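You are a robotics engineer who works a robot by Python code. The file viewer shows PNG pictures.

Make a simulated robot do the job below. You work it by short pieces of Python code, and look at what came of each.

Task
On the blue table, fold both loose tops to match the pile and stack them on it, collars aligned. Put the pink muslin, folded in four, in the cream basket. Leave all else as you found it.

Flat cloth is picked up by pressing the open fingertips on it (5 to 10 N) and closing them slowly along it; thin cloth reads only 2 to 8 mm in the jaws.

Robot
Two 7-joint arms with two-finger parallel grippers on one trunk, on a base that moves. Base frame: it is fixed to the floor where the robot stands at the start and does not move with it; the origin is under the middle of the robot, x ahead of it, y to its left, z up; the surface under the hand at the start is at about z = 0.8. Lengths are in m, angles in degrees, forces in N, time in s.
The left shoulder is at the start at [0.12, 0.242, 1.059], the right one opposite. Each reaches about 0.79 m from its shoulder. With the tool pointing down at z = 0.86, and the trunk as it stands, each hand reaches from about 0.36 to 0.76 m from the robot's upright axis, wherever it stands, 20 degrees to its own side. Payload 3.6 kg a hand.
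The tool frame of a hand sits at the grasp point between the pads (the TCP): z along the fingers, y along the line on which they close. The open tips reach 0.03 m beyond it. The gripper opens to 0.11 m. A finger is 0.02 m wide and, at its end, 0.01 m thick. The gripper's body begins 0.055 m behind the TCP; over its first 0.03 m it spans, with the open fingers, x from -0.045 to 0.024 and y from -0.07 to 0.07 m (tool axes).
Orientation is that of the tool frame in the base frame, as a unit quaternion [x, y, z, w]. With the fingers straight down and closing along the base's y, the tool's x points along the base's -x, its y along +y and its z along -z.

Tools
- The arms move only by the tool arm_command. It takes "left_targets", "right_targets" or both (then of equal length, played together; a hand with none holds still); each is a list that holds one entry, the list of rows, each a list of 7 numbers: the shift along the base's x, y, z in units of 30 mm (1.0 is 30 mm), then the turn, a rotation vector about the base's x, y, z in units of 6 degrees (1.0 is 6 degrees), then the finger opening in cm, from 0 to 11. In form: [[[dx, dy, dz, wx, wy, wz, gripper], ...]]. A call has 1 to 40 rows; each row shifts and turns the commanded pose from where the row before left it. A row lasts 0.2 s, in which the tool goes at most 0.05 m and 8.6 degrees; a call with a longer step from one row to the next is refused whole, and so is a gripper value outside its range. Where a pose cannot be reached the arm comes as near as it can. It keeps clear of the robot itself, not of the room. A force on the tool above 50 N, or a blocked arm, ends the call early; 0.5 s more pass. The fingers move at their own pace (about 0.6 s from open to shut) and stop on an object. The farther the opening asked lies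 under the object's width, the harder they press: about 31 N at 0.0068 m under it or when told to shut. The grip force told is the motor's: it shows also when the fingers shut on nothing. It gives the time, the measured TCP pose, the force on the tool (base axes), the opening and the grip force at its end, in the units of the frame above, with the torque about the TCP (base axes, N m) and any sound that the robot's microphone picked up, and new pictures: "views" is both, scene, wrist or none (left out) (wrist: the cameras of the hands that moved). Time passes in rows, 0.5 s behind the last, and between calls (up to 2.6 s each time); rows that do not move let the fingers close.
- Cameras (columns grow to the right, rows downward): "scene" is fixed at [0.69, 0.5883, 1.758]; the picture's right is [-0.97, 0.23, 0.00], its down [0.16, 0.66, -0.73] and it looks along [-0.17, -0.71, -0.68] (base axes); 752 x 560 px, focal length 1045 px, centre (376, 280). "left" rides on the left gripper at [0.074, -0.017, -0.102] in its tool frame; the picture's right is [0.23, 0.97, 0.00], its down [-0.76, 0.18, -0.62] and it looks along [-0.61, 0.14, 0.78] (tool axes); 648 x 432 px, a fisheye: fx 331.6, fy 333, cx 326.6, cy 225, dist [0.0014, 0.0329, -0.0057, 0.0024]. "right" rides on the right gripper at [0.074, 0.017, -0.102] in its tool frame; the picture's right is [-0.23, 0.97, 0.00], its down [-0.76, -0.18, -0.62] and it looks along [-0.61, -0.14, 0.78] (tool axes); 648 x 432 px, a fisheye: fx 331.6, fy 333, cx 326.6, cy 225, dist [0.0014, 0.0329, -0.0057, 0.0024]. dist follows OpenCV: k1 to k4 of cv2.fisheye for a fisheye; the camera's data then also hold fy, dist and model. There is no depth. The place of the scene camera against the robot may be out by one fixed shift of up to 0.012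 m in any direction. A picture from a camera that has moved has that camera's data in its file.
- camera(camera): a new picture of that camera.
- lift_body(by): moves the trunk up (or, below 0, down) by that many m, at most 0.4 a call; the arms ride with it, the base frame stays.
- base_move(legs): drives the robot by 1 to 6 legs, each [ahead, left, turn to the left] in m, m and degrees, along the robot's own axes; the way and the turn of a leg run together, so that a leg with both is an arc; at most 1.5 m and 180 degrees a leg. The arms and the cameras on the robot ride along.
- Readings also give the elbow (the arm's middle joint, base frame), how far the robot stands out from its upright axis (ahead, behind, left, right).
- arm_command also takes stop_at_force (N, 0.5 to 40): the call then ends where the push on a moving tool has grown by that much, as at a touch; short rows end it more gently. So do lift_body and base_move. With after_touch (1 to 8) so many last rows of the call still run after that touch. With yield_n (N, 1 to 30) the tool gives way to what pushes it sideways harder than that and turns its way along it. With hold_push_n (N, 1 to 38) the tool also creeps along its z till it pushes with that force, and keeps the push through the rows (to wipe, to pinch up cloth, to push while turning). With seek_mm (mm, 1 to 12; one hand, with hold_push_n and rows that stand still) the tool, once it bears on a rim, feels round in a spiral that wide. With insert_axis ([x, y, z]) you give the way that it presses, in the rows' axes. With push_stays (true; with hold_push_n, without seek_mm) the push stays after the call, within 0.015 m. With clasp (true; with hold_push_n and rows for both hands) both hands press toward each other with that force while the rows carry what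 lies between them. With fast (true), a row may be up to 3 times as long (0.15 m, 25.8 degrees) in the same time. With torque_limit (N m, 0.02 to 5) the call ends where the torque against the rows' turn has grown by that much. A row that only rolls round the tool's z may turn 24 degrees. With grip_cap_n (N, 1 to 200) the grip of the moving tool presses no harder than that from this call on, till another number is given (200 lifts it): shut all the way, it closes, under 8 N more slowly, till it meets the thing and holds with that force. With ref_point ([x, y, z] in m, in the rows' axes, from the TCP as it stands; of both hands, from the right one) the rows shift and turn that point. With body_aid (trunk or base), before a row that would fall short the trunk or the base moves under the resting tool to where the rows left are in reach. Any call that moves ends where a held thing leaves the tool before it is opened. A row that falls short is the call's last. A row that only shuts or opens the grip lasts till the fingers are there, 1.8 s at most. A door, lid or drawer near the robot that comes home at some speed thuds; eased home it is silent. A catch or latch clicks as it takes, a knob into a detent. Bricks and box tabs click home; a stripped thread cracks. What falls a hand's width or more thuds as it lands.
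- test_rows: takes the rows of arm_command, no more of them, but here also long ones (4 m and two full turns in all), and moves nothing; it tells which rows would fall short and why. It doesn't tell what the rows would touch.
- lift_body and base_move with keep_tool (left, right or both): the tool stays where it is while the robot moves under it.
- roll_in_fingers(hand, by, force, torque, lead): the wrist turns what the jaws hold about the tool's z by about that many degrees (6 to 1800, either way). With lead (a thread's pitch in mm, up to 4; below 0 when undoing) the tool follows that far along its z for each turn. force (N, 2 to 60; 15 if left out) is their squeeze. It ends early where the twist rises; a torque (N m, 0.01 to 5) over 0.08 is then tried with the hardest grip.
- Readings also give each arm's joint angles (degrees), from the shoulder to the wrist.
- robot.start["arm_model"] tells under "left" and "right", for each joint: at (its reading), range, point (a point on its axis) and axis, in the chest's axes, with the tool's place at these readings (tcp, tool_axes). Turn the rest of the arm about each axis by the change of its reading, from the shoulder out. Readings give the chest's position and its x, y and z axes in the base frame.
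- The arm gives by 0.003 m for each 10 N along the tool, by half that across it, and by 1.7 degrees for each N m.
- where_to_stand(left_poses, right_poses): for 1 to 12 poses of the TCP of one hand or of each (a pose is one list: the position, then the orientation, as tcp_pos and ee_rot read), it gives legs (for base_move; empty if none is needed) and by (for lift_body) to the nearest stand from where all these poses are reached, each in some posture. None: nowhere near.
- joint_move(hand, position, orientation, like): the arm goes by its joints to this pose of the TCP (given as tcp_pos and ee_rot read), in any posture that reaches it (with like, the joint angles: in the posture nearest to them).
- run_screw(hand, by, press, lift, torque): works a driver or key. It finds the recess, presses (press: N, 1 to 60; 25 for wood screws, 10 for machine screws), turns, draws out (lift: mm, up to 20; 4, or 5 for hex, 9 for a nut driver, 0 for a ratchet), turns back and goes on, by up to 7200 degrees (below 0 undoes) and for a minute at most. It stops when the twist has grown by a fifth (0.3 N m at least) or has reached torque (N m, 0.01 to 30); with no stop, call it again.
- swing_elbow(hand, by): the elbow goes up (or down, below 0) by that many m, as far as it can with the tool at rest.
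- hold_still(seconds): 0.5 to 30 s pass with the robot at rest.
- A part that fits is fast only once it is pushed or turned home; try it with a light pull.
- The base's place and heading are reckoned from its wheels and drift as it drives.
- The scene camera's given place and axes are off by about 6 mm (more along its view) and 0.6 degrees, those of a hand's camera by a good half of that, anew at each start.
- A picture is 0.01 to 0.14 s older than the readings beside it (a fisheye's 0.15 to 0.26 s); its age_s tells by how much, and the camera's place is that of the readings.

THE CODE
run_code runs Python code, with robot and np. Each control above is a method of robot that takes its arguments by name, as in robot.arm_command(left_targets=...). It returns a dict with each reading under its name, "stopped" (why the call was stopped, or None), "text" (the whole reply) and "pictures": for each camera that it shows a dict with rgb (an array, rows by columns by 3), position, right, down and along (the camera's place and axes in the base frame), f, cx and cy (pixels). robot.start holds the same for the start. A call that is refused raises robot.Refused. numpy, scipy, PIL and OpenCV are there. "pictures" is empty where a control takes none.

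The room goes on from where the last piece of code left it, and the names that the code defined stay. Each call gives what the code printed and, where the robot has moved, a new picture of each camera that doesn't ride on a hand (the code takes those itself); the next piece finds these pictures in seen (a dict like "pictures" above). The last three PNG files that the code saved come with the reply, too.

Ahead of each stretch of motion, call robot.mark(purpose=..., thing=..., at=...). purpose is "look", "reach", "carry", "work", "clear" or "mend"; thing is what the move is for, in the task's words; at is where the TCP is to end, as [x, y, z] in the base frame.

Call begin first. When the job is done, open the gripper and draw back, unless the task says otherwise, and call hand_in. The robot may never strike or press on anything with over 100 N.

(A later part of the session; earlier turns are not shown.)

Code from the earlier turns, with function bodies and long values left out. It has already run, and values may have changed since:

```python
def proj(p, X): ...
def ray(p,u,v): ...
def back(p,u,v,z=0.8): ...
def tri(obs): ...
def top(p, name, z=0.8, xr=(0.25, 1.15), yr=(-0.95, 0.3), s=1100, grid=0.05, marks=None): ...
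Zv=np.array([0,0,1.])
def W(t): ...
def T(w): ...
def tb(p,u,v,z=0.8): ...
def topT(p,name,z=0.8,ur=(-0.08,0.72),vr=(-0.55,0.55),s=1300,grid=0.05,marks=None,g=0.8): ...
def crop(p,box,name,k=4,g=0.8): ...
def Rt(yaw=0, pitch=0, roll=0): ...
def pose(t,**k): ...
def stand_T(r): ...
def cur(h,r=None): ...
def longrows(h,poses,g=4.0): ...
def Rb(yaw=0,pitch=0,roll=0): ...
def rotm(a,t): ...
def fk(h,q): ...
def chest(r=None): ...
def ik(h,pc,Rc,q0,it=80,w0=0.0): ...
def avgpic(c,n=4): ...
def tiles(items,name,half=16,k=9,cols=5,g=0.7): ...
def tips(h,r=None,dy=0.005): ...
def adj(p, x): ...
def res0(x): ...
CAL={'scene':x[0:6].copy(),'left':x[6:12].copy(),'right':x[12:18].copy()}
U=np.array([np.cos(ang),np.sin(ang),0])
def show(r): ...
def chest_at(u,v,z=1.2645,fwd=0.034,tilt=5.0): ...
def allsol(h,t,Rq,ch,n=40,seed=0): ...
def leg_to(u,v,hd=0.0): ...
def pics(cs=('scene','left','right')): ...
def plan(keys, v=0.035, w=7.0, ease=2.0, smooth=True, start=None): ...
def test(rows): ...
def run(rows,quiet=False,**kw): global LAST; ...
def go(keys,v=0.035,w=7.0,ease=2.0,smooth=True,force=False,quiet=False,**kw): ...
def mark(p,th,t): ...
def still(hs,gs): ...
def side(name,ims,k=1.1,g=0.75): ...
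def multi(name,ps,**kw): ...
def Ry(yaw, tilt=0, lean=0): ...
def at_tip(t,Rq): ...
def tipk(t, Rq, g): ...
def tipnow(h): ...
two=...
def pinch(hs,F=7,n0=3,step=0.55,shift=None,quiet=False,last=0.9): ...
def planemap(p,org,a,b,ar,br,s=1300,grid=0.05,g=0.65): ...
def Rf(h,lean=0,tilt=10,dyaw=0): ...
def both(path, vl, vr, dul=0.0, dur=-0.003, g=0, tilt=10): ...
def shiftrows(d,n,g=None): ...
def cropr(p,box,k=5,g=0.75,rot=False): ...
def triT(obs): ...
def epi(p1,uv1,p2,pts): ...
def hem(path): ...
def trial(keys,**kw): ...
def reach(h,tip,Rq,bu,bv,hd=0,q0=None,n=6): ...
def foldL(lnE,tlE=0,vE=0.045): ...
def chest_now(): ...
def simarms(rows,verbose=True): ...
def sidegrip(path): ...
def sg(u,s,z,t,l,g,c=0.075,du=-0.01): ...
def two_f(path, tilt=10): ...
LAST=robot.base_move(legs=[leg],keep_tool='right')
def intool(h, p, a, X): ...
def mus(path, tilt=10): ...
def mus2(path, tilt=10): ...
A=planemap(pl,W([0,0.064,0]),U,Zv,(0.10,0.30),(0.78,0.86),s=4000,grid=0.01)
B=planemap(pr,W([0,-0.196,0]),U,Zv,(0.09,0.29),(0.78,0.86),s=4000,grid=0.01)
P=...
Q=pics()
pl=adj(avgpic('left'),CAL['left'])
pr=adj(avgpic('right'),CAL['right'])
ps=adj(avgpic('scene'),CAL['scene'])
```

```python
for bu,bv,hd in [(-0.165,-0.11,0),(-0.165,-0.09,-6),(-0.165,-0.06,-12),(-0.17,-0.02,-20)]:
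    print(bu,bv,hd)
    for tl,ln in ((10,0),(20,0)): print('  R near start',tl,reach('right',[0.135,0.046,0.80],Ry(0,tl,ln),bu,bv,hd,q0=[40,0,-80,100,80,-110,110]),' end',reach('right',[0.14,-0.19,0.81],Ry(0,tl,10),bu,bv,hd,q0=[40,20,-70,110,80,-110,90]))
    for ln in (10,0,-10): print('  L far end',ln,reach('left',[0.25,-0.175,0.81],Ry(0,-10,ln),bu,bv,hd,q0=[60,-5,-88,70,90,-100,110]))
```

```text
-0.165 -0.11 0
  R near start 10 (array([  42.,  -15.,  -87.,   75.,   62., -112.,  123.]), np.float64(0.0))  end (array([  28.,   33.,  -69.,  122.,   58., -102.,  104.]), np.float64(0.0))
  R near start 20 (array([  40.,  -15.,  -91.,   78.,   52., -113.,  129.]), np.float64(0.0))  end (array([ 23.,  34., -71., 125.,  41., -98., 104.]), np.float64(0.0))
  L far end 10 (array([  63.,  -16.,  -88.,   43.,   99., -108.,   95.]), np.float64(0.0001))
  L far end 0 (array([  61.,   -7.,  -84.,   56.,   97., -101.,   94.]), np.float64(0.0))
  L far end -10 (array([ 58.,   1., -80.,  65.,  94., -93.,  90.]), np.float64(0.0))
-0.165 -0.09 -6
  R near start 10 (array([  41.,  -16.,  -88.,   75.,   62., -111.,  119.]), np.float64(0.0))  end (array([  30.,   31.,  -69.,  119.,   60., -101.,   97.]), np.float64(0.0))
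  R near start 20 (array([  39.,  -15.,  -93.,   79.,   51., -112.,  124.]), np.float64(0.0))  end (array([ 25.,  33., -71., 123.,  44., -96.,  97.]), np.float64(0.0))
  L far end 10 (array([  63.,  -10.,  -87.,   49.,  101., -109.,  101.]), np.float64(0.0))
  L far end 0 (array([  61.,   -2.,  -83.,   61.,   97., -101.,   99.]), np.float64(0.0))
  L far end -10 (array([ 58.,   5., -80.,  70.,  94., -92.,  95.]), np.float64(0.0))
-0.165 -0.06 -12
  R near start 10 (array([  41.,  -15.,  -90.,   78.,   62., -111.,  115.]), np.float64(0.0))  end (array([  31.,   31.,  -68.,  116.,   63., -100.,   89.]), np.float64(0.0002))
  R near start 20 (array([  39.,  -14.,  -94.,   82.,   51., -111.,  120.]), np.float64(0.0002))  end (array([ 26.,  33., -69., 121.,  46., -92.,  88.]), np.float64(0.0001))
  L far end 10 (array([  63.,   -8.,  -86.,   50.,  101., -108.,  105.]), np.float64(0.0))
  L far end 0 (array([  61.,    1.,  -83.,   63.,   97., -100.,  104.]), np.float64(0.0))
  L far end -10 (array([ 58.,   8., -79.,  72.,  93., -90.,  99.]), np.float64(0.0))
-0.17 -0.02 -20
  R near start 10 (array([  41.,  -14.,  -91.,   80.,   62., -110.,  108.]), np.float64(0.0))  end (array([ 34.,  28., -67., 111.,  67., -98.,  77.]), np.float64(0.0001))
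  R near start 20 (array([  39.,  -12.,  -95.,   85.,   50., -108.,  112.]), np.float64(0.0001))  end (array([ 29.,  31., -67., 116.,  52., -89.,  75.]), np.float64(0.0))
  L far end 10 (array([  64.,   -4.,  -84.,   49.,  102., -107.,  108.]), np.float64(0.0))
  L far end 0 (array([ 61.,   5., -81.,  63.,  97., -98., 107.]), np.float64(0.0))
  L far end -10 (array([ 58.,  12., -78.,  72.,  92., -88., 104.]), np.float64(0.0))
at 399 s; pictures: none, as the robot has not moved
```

```python
mark('reach','pink muslin: corners of the left end',[0.25,0.056,0.87])
leg=leg_to(-0.178,-0.088,-6.0);print(leg)
LAST=robot.base_move(legs=[leg])
RF=Ry(-180,10,0);RN=Ry(0,12,0)
keys={'left':[tipk([0.252,0.035,0.872],Ry(-135,8,-8),2.3),tipk([0.248,0.056,0.84],RF,2.5)],'right':[tipk([0.155,-0.10,0.875],Ry(40,10,6),2.3),tipk([0.132,0.044,0.84],RN,2.5)]}
rows=plan(keys,v=0.035,w=8);o=simarms(rows);print(np.round(o['left'][-1][1]),np.round(o['right'][-1][1]))
go(keys,v=0.035,w=8)
Q=pics()
side('c.png',[Q['left'],Q['right']]);multi('b.png',[Q['scene'],Q['left'],Q['right']],z=0.803,ur=(0.08,0.30),vr=(-0.06,0.10),s=3200,grid=0.02,marks=[tipnow('left'),tipnow('right')])
```

```text
[-0.051726357916718216, -0.014560351891386707, -5.700000000000001]
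min arm-arm 0.128 at row 14 [0.25 0.06 0.87] [0.13 0.04 0.87]
[  58.   38.  -77.   96.  103. -105.  -85.] [  65.  -17. -105.   83.   81. -101.  133.]
test 14 rows (x1): every row is in reach
left T [0.2527 0.0556 0.8699] zax [-0.17 -0.   -0.98] yax [ 0. -1.  0.] w 0.0238 gf 0.1 F [-0.7  1.   0.1] q [58.5, 38.1, -77.6, 96.1, 102.7, -105.1, -85.2] elb [0.13 0.3  1.11]
right T [0.1251 0.0438 0.8702] zax [ 0.21 -0.   -0.98] yax [ 0.  1. -0.] w 0.0258 gf 0.1 F [ 0.1 -0.5  0.4] q [64.6, -17.1, -104.9, 83.0, 81.2, -101.9, 133.5] elb [ 0.11 -0.24  1.11]
base [-0.1731 -0.0875] -5.5 chest [-0.1423 -0.0913  1.2636] 5.0 out [0.53, 0.32, 0.48, 0.31] t 403.9 stopped None
  > left joints allow a turn about the tool's z of: [90.0, -260.0]
  > right joints allow a turn about the tool's z of: [40.0, -300.0]
at 404 s; pictures: scene, c.png, b.png
```

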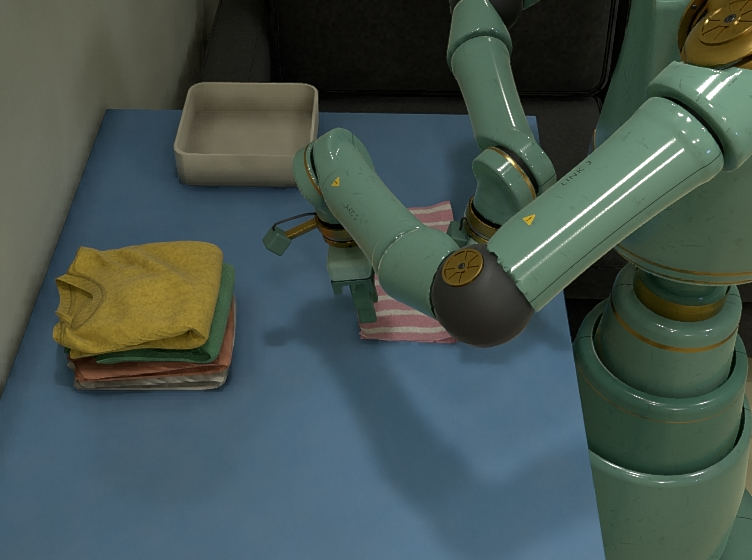

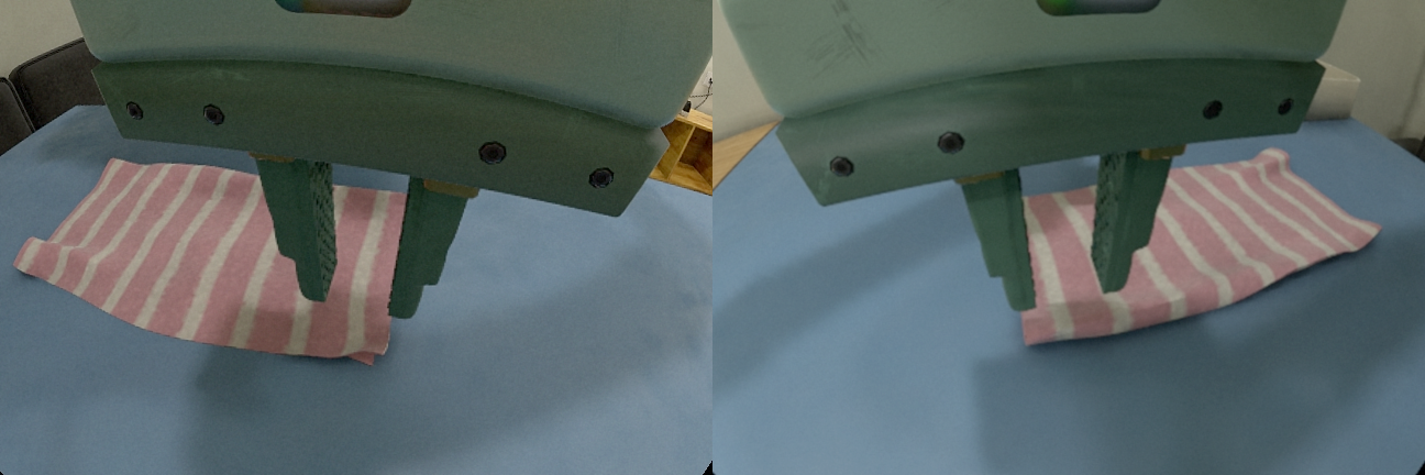

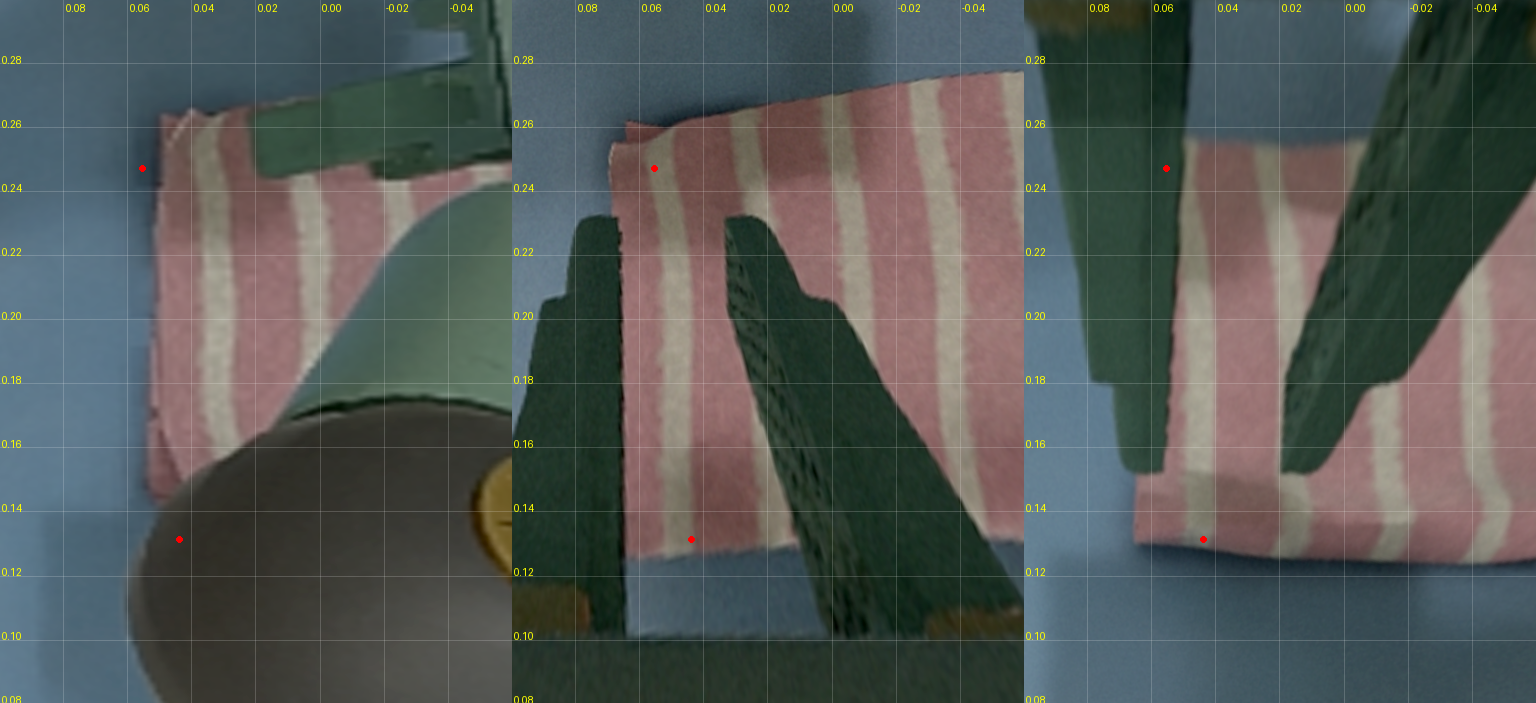

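```python
RF=Ry(-180,9,2);RN=Ry(0,12,0)
keys={'left':[tipk([0.246,0.0575,0.82],RF,2.5),tipk([0.245,0.0575,0.808],RF,2.5)],'right':[tipk([0.139,0.052,0.82],RN,2.5),tipk([0.140,0.0535,0.808],RN,2.5)]}
k2={'left':keys['left']+[tipk([0.245,0.0575,0.797],RF,2.5)],'right':keys['right']+[tipk([0.142,0.0535,0.797],RN,2.5)]}
if trial(k2,v=0.016):
    go(keys,v=0.016)
    Q=pics();two('a.png',cropr(Q['left'],(240,70,420,250),k=4,rot=True,g=0.65),cropr(Q['right'],(240,70,420,250),k=4,rot=True,g=0.65))
```

```text
test 5 rows (x1): every row is in reach
test 5 rows (x1): every row is in reach
left T [0.2502 0.0583 0.8376] zax [-0.16 -0.03 -0.99] yax [ 0.   -1.    0.03] w 0.0238 gf 0.1 F [-0.4 -0.   0.1] q [54.0, 37.8, -76.5, 93.5, 96.5, -99.2, -90.5] elb [0.12 0.3  1.09]
right T [0.1335 0.0535 0.8366] zax [ 0.2   0.   -0.98] yax [-0.  1.  0.] w 0.0258 gf 0.1 F [ 0.2 -0.5  0.5] q [60.5, -19.3, -106.1, 73.9, 76.5, -95.8, 126.5] elb [ 0.1  -0.23  1.09]
base [-0.1731 -0.0875] -5.5 chest [-0.1423 -0.0914  1.2635] 5.0 out [0.52, 0.32, 0.48, 0.31] t 405.4 stopped None
  > left joints allow a turn about the tool's z of: [80.0, -260.0]
  > right joints allow a turn about the tool's z of: [50.0, -300.0]
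at 406 s; pictures: scene, a.png
```

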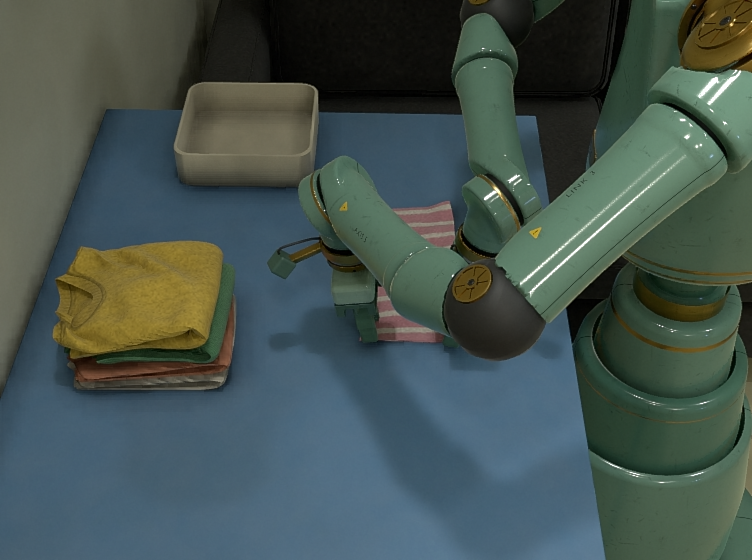

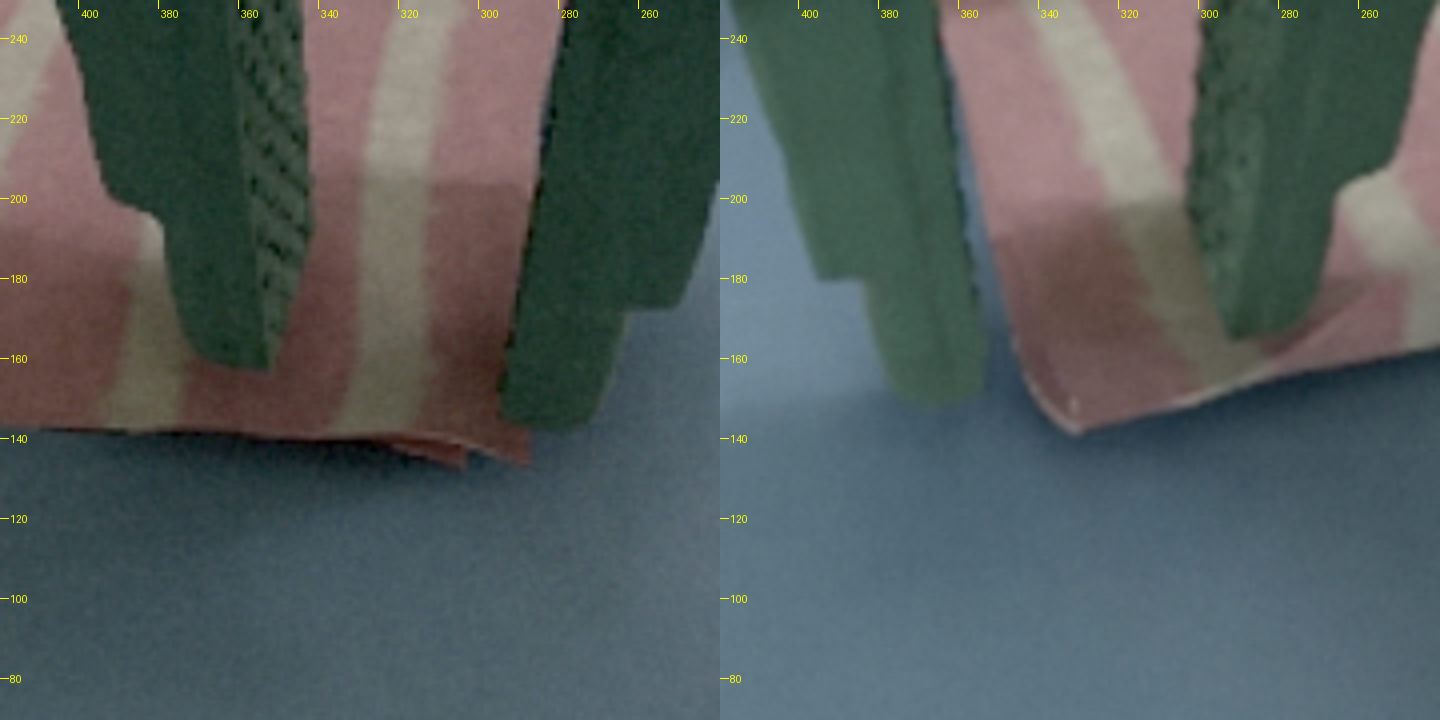

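```python
run(shiftrows({'left':[0,0.004,-0.001],'right':[0,-0.0015,-0.001]},1),quiet=True)
r=pinch(['left','right'],F=7,n0=3)
Q=pics();two('a.png',cropr(Q['left'],(240,70,420,250),k=4,rot=True,g=0.65),cropr(Q['right'],(240,70,420,250),k=4,rot=True,g=0.65))
multi('b.png',[Q['scene'],Q['left'],Q['right']],z=0.803,ur=(0.08,0.32),vr=(-0.24,0.10),s=1600,grid=0.02,marks=[tipnow('left'),tipnow('right')]);print(tipnow('left'),tipnow('right'))
```

```text
left T [0.2484 0.0617 0.831 ] zax [-0.15 -0.03 -0.99] yax [-0.   -1.    0.03] w 0.0 gf 1.0 F [-0.1  1.8  7.6] q [53.0, 38.2, -76.3, 93.1, 95.1, -97.8, -92.0] elb [0.12 0.3  1.09]
right T [0.1346 0.0521 0.8314] zax [ 0.21 -0.   -0.98] yax [-0.01  1.   -0.01] w 0.0023 gf 13.4 F [ 0.2 -1.3  8.6] q [59.8, -19.4, -106.2, 72.6, 75.6, -95.2, 125.2] elb [ 0.09 -0.23  1.09]
base [-0.1731 -0.0875] -5.5 chest [-0.1435 -0.0917  1.2637] 5.0 out [0.52, 0.32, 0.48, 0.31] t 420.2 stopped None
  > left joints allow a turn about the tool's z of: [80.0, -260.0]
  > right joints allow a turn about the tool's z of: [50.0, -300.0]
[0.2439 0.0608 0.8014] [0.1408 0.052  0.8021]
at 420 s; pictures: scene, a.png, b.png
```

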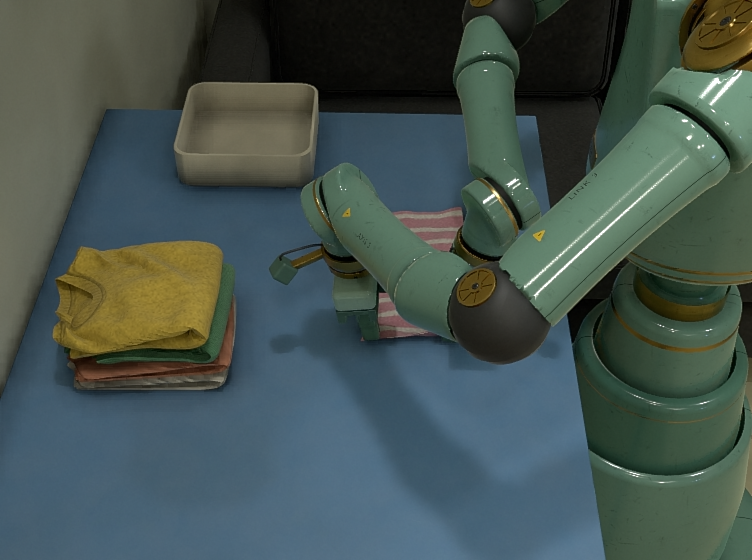

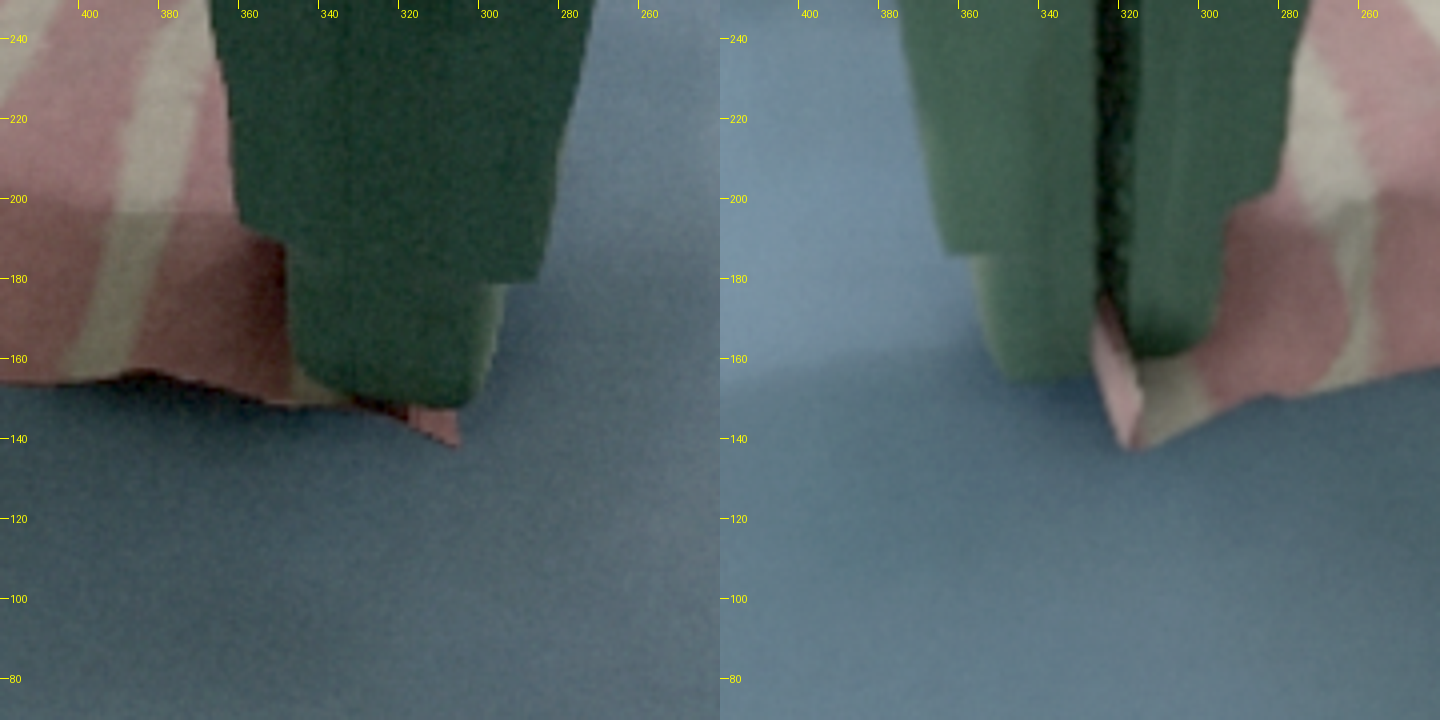

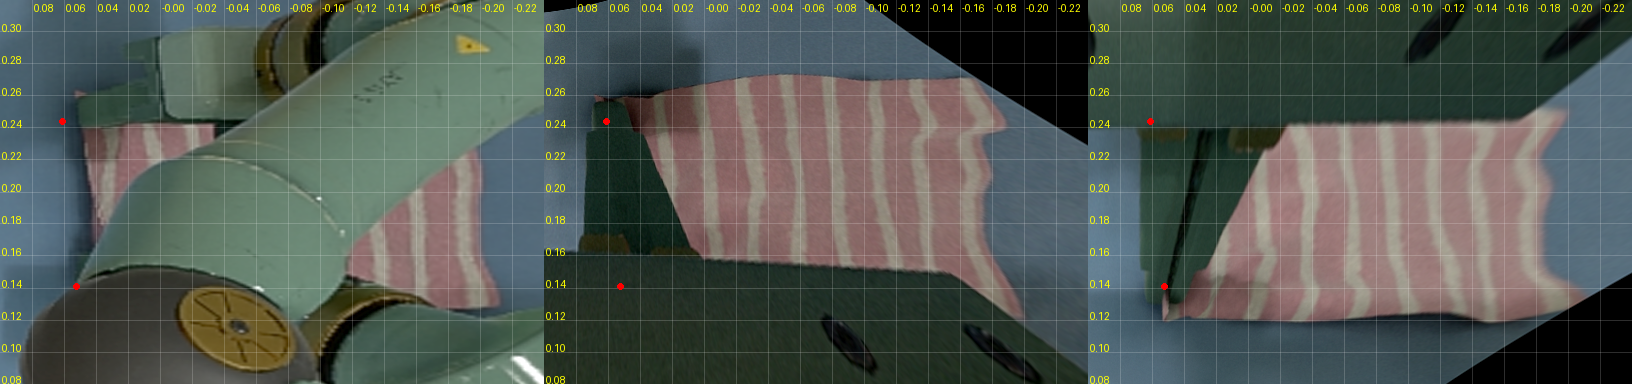

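```python
mark('mend','pink muslin: far corner, second pinch',[0.248,0.052,0.838])
RF=Ry(-180,7,1)
go({'left':[tipk([0.244,0.060,0.808],RF,0.0),tipk([0.244,0.052,0.808],RF,2.6)]},v=[0.006,0.003],quiet=True)
Q=pics();two('a.png',cropr(Q['left'],(240,70,420,250),k=4,rot=True,g=0.65),topT(Q['left'],None,z=0.803,ur=(0.2,0.29),vr=(0.01,0.10),s=8000,grid=0.01,marks=[tipnow('left')]));print(tipnow('left'),LAST['left_grip_width'])
```

```text
test 6 rows (x1): every row is in reach
[0.2434 0.0526 0.805 ] 0.027
at 422 s; pictures: scene, a.png
```

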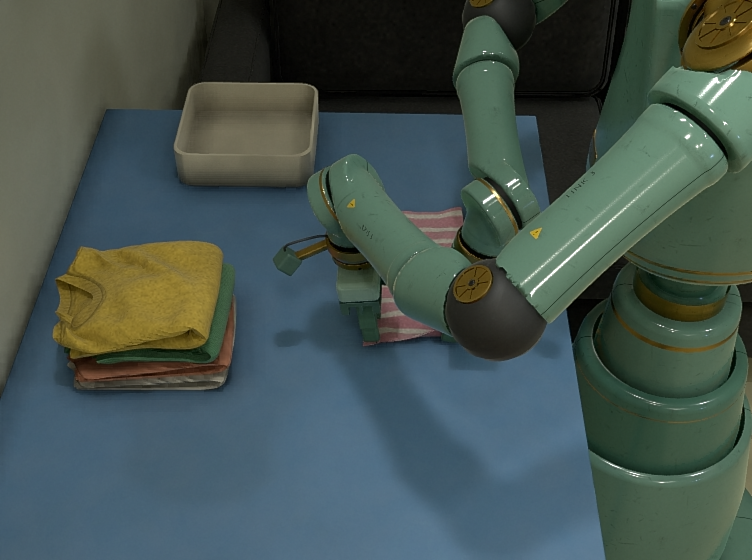

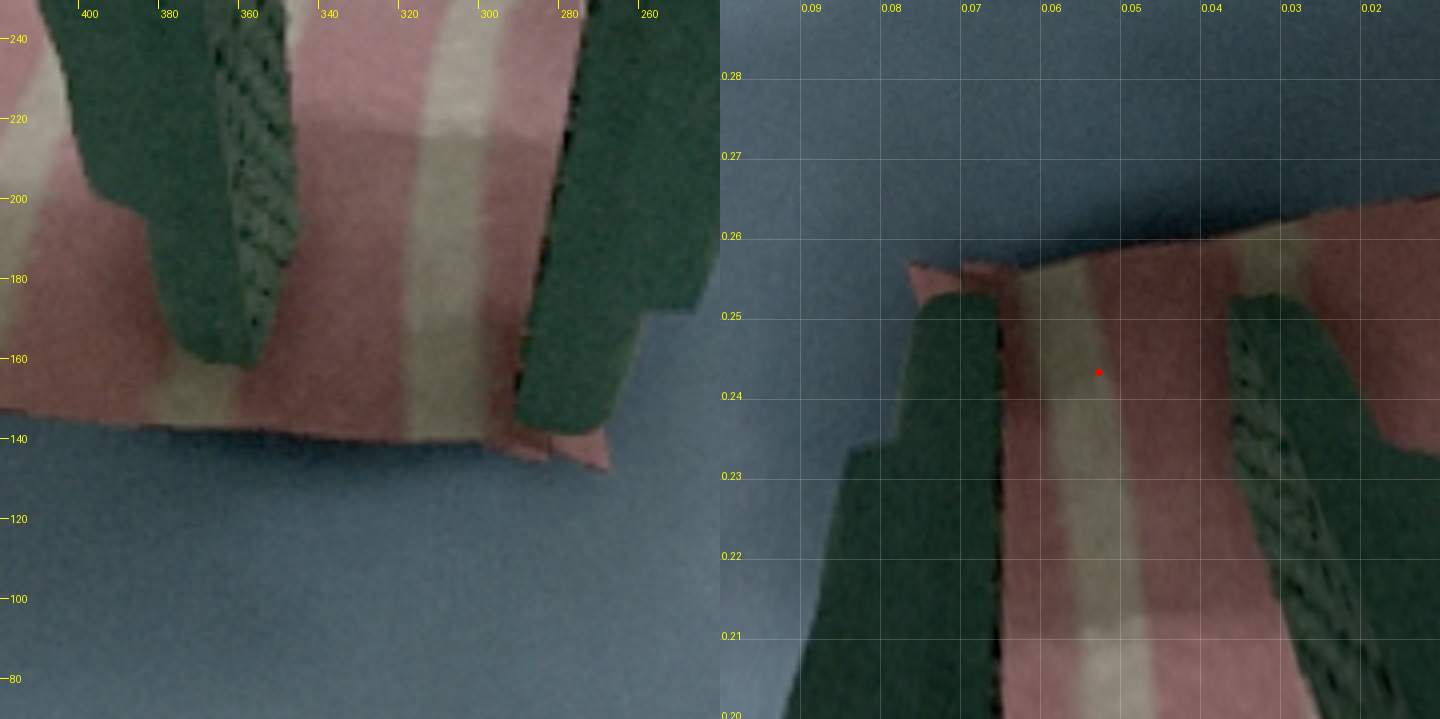

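```python
r=pinch(['left'],F=8,n0=3,step=0.4)
Q=pics();two('a.png',cropr(Q['left'],(240,70,420,250),k=4,rot=True,g=0.65),cropr(Q['right'],(240,70,420,250),k=4,rot=True,g=0.65))
multi('b.png',[Q['scene'],Q['left'],Q['right']],z=0.803,ur=(0.08,0.32),vr=(-0.24,0.10),s=1600,grid=0.02,marks=[tipnow('left'),tipnow('right')]);print(tipnow('left'),tipnow('right'))
```

```text
left T [0.2472 0.0537 0.831 ] zax [-0.12 -0.02 -0.99] yax [ 0.01 -1.    0.02] w 0.0 gf 11.3 F [-0.1  1.7  8.2] q [53.0, 37.4, -77.0, 94.4, 92.6, -97.8, -88.6] elb [0.12 0.29 1.09]
right T [0.1346 0.0521 0.8314] zax [ 0.21 -0.   -0.98] yax [-0.01  1.   -0.  ] w 0.0023 gf 13.5 F [ 0.  -1.7  9. ] q [59.8, -19.4, -106.2, 72.6, 75.7, -95.3, 125.2] elb [ 0.09 -0.23  1.09]
base [-0.1731 -0.0875] -5.5 chest [-0.1431 -0.0918  1.2635] 5.0 out [0.52, 0.32, 0.48, 0.31] t 430.4 stopped None
  > left joints allow a turn about the tool's z of: [80.0, -260.0]
[0.2436 0.0531 0.8012] [0.1407 0.052  0.802 ]
at 430 s; pictures: scene, a.png, b.png
```

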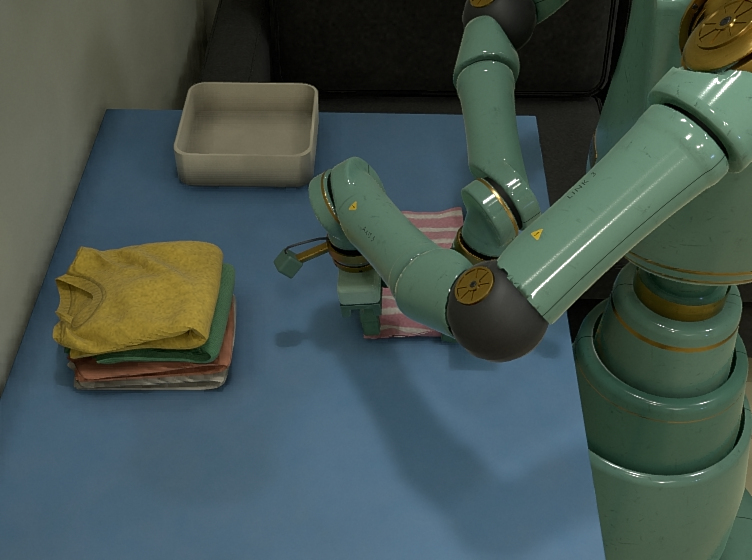

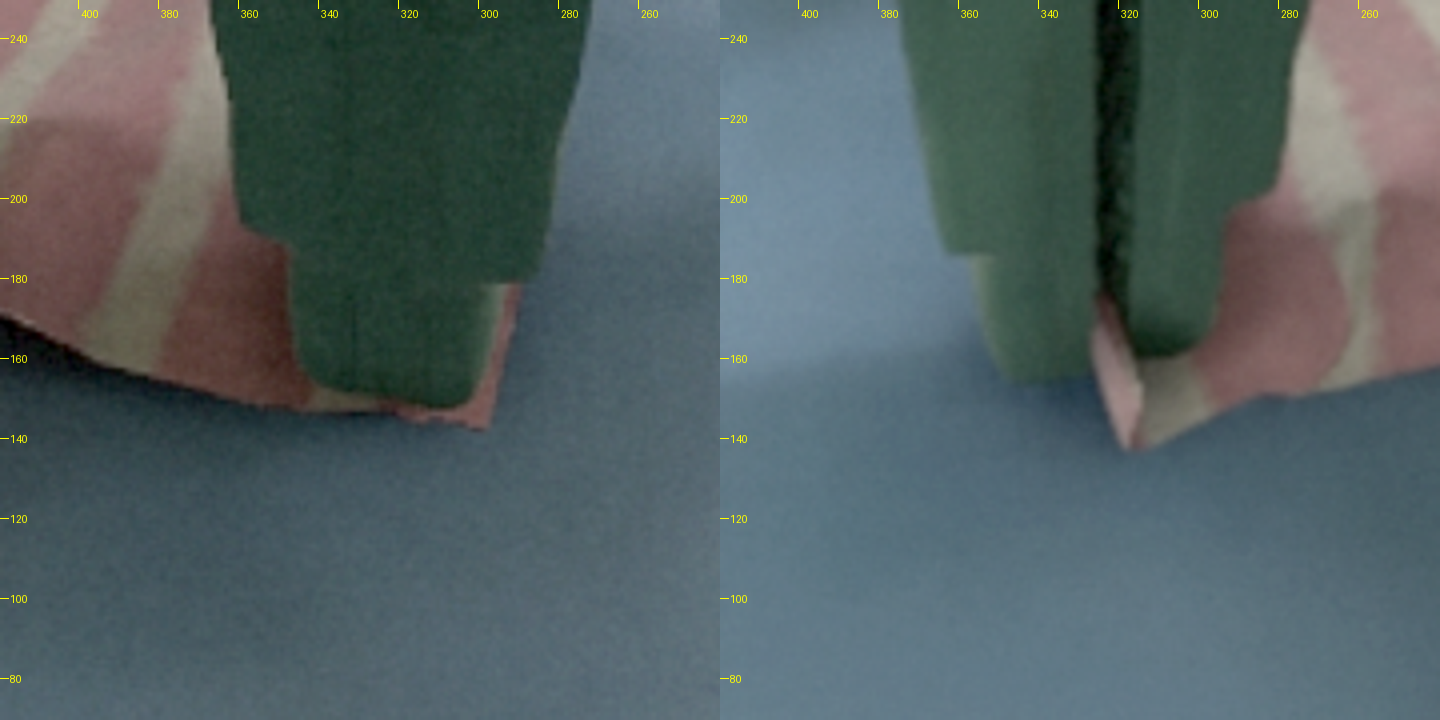

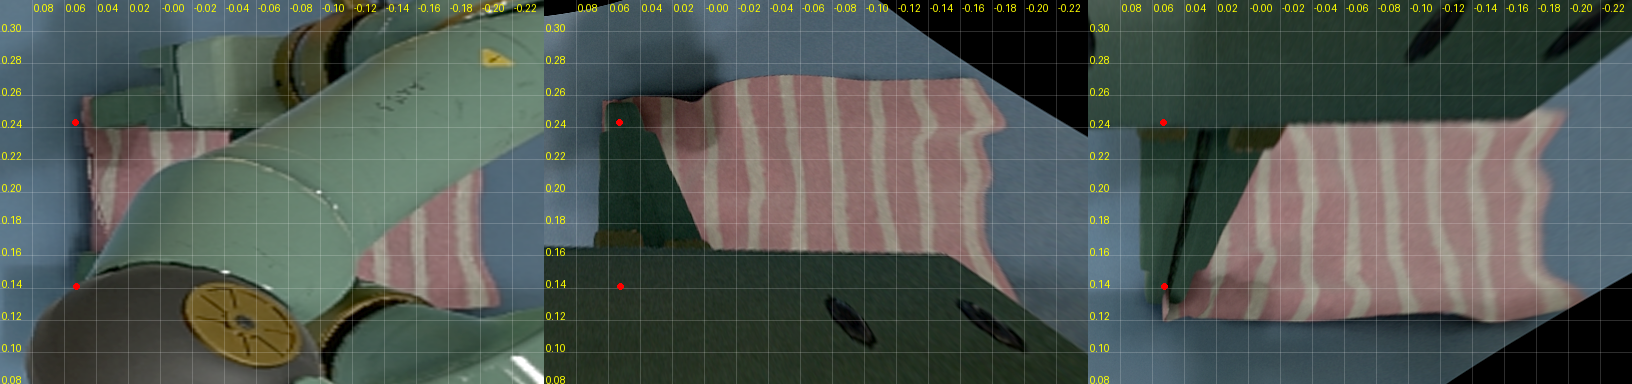

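```python
mark('mend','pink muslin: far corner, third pinch',[0.245,0.064,0.84])
RF=Ry(-180,3,6)
go({'left':[tipk([0.2436,0.054,0.813],Ry(-180,6,2),0.0),tipk([0.243,0.061,0.814],RF,3.4)]},v=[0.008,0.003],quiet=True)
Q=pics();two('a.png',cropr(Q['left'],(240,70,420,250),k=4,rot=True,g=0.65),topT(Q['left'],None,z=0.803,ur=(0.2,0.29),vr=(0.01,0.10),s=8000,grid=0.01,marks=[tipnow('left')]));print(tipnow('left'),LAST['left_grip_width'])
cropr(Q['scene'],(335,290,475,360),k=8).save('b.png')
```

```text
test 7 rows (x1): every row is in reach
[0.2426 0.06   0.8112] 0.0345
at 432 s; pictures: scene, a.png, b.png
```

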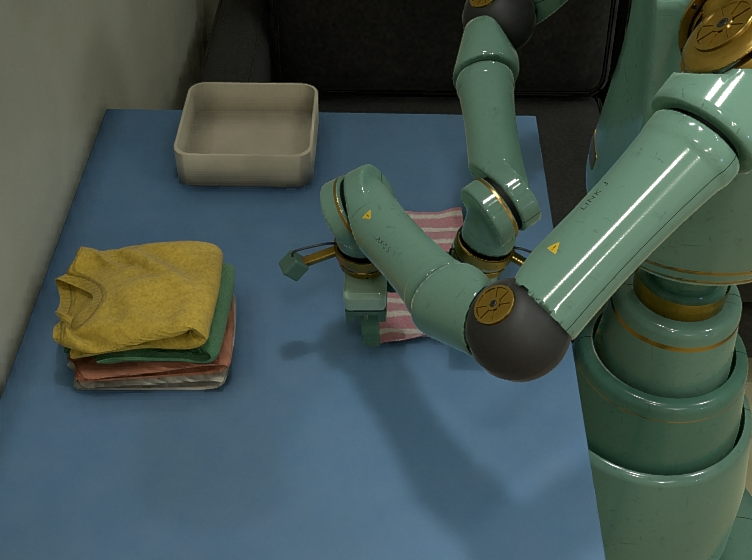

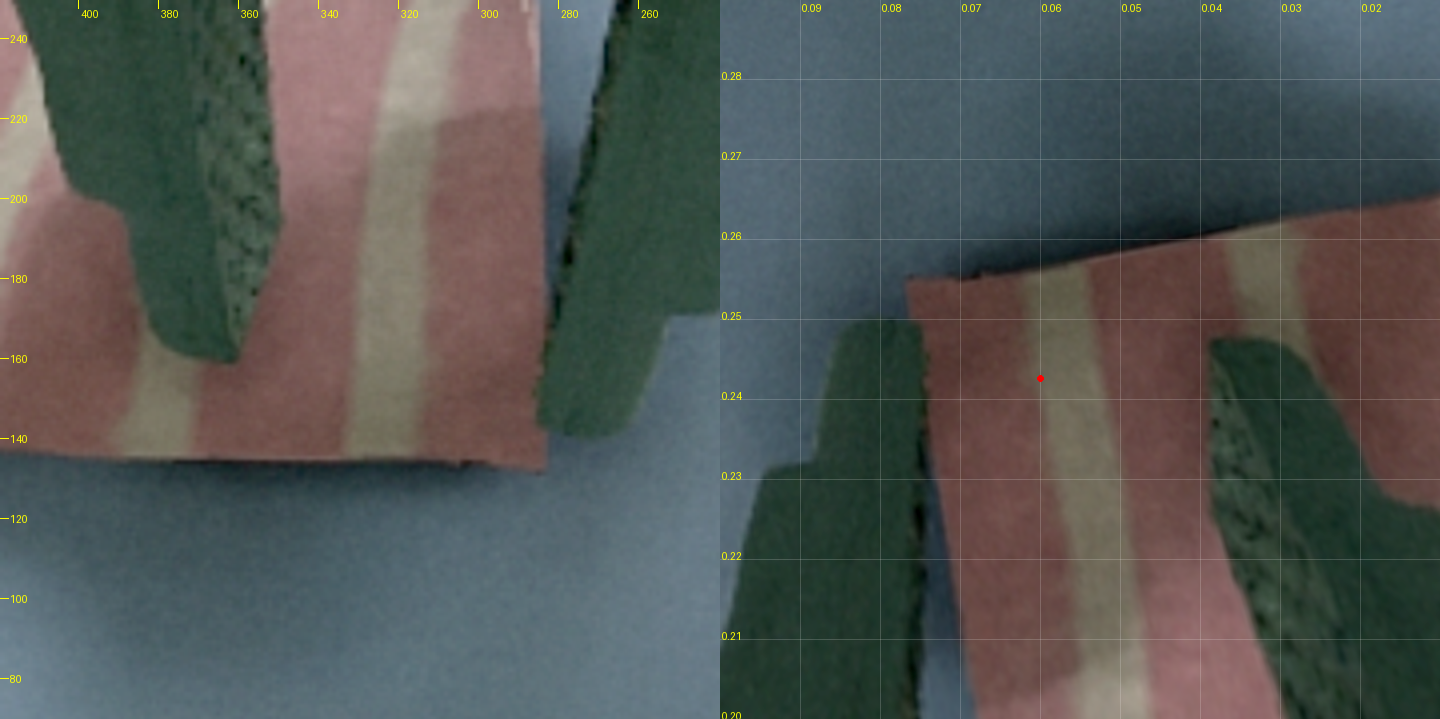

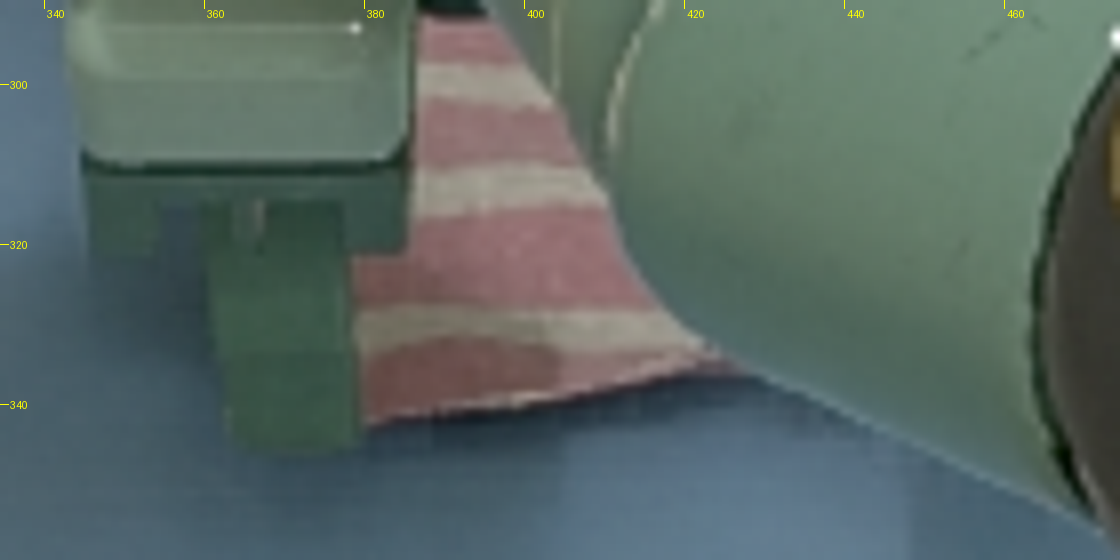

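```python
keys={'left':[tipk([0.239,0.062,0.807],RF,3.4)],'right':[tipk([0.141,0.051,0.82],Ry(0,12,0),0)]}
go(keys,v=0.008,quiet=True)
Q=pics();two('a.png',cropr(Q['left'],(240,70,420,250),k=4,rot=True,g=0.65),topT(Q['left'],None,z=0.803,ur=(0.2,0.29),vr=(0.01,0.10),s=8000,grid=0.01,marks=[tipnow('left')]));print(tipnow('left'),LAST['left_grip_width'],LAST['left_force'],tipnow('right'))
cropr(Q['scene'],(335,290,475,360),k=8).save('b.png')
```

```text
test 5 rows (x1): every row is in reach
[0.2392 0.0625 0.8068] 0.0345 [-0.6, 0.3, -0.1] [0.1415 0.0507 0.8171]
at 434 s; pictures: scene, a.png, b.png
```

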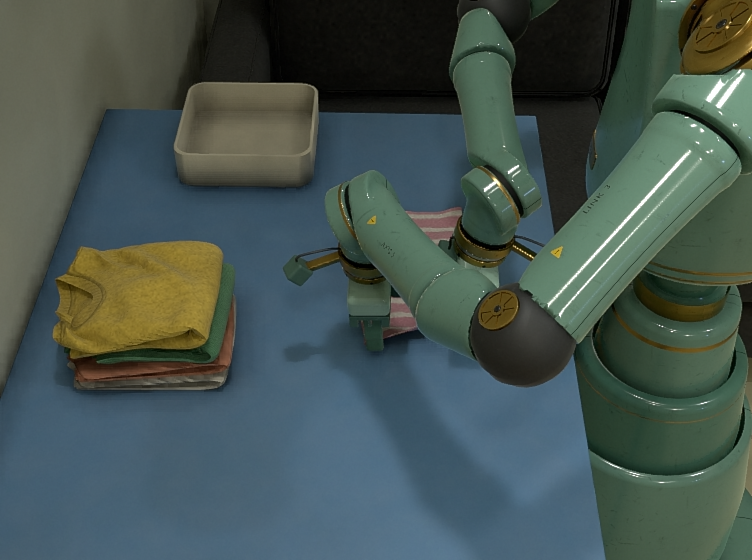

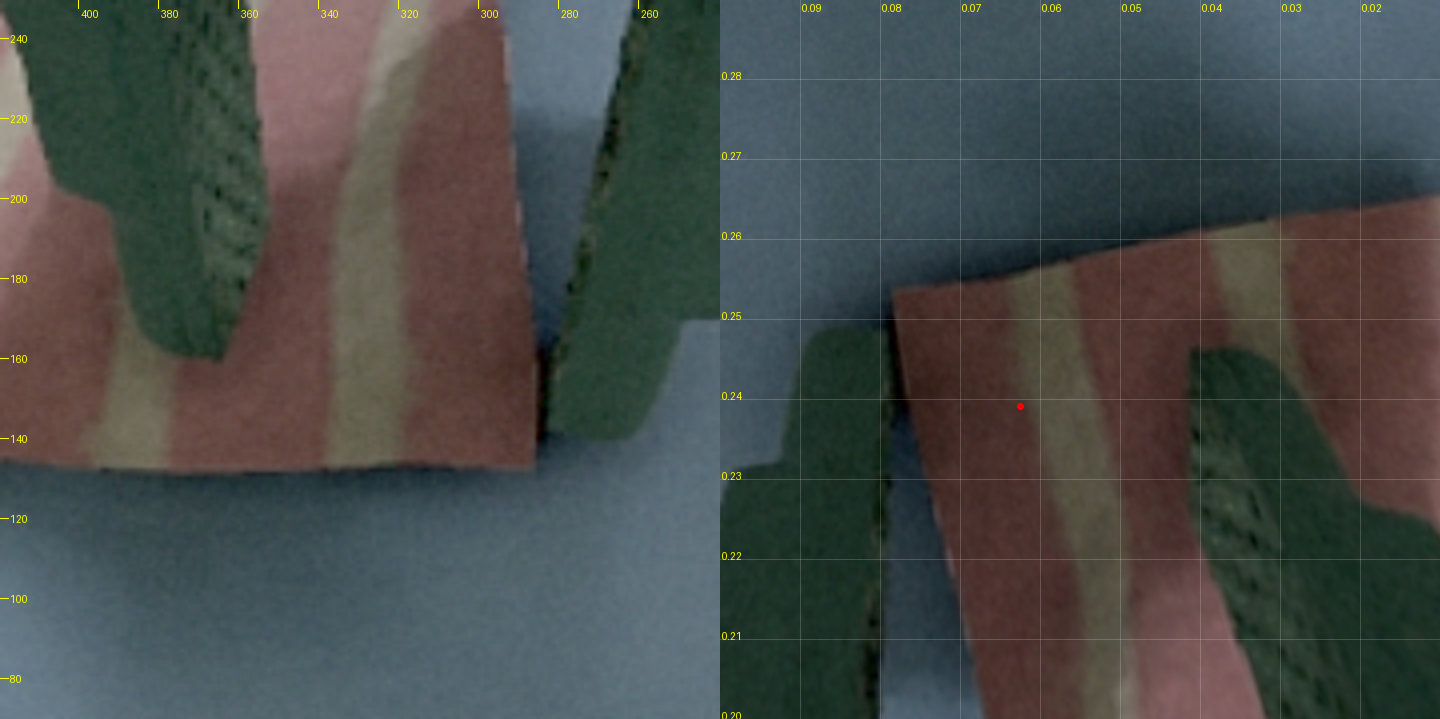

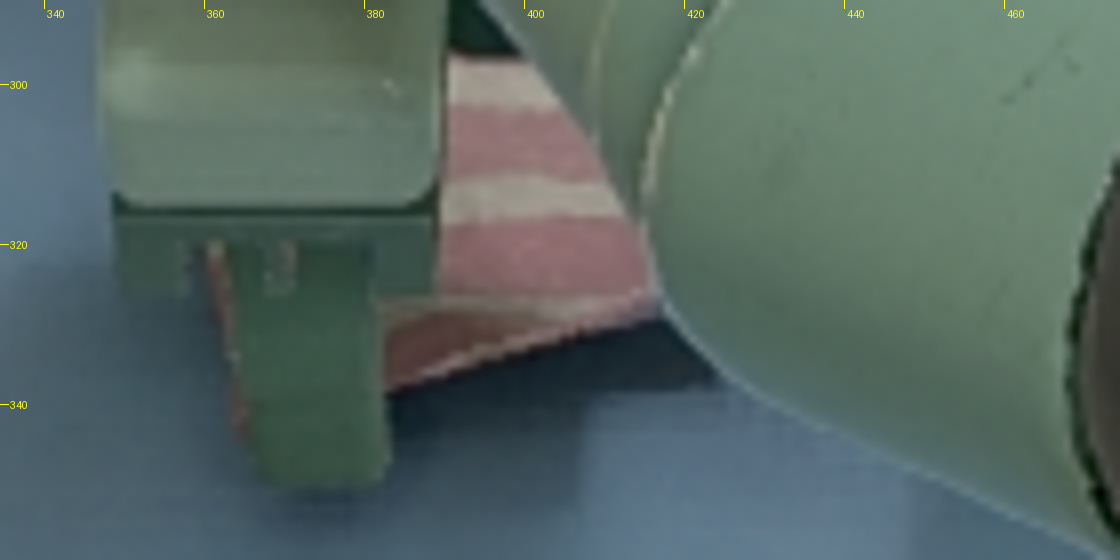

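```python
r=pinch(['left'],F=7,n0=3,step=0.5,shift={'left':[0,-0.005,0]})
Q=pics();two('a.png',cropr(Q['left'],(240,70,420,250),k=4,rot=True,g=0.65),cropr(Q['right'],(240,70,420,250),k=4,rot=True,g=0.65))
multi('b.png',[Q['scene'],Q['left'],Q['right']],z=0.803,ur=(0.08,0.32),vr=(-0.24,0.10),s=1600,grid=0.02,marks=[tipnow('left'),tipnow('right')]);print(tipnow('left'),tipnow('right'))
cropr(Q['scene'],(335,290,475,360),k=8).save('c.png')
```

```text
left T [0.24   0.0597 0.83  ] zax [-0.05 -0.11 -0.99] yax [-0.   -0.99  0.11] w 0.0023 gf 14.8 F [-1.   0.7  4. ] q [49.2, 42.0, -74.6, 100.0, 86.7, -90.1, -92.5] elb [0.1  0.32 1.09]
right T [0.1356 0.0503 0.847 ] zax [ 0.2   0.   -0.98] yax [0. 1. 0.] w 0.0023 gf 13.3 F [ 0.6 -0.4  0.5] q [61.5, -18.4, -104.9, 76.0, 77.5, -97.6, 127.5] elb [ 0.1  -0.23  1.1 ]
base [-0.1731 -0.0876] -5.5 chest [-0.1427 -0.0917  1.2635] 5.0 out [0.5, 0.32, 0.5, 0.31] t 436.6 stopped None
  > left joints allow a turn about the tool's z of: [80.0, -260.0]
[0.2384 0.0565 0.8002] [0.1418 0.0504 0.8176]
at 437 s; pictures: scene, a.png, b.png, c.png
```

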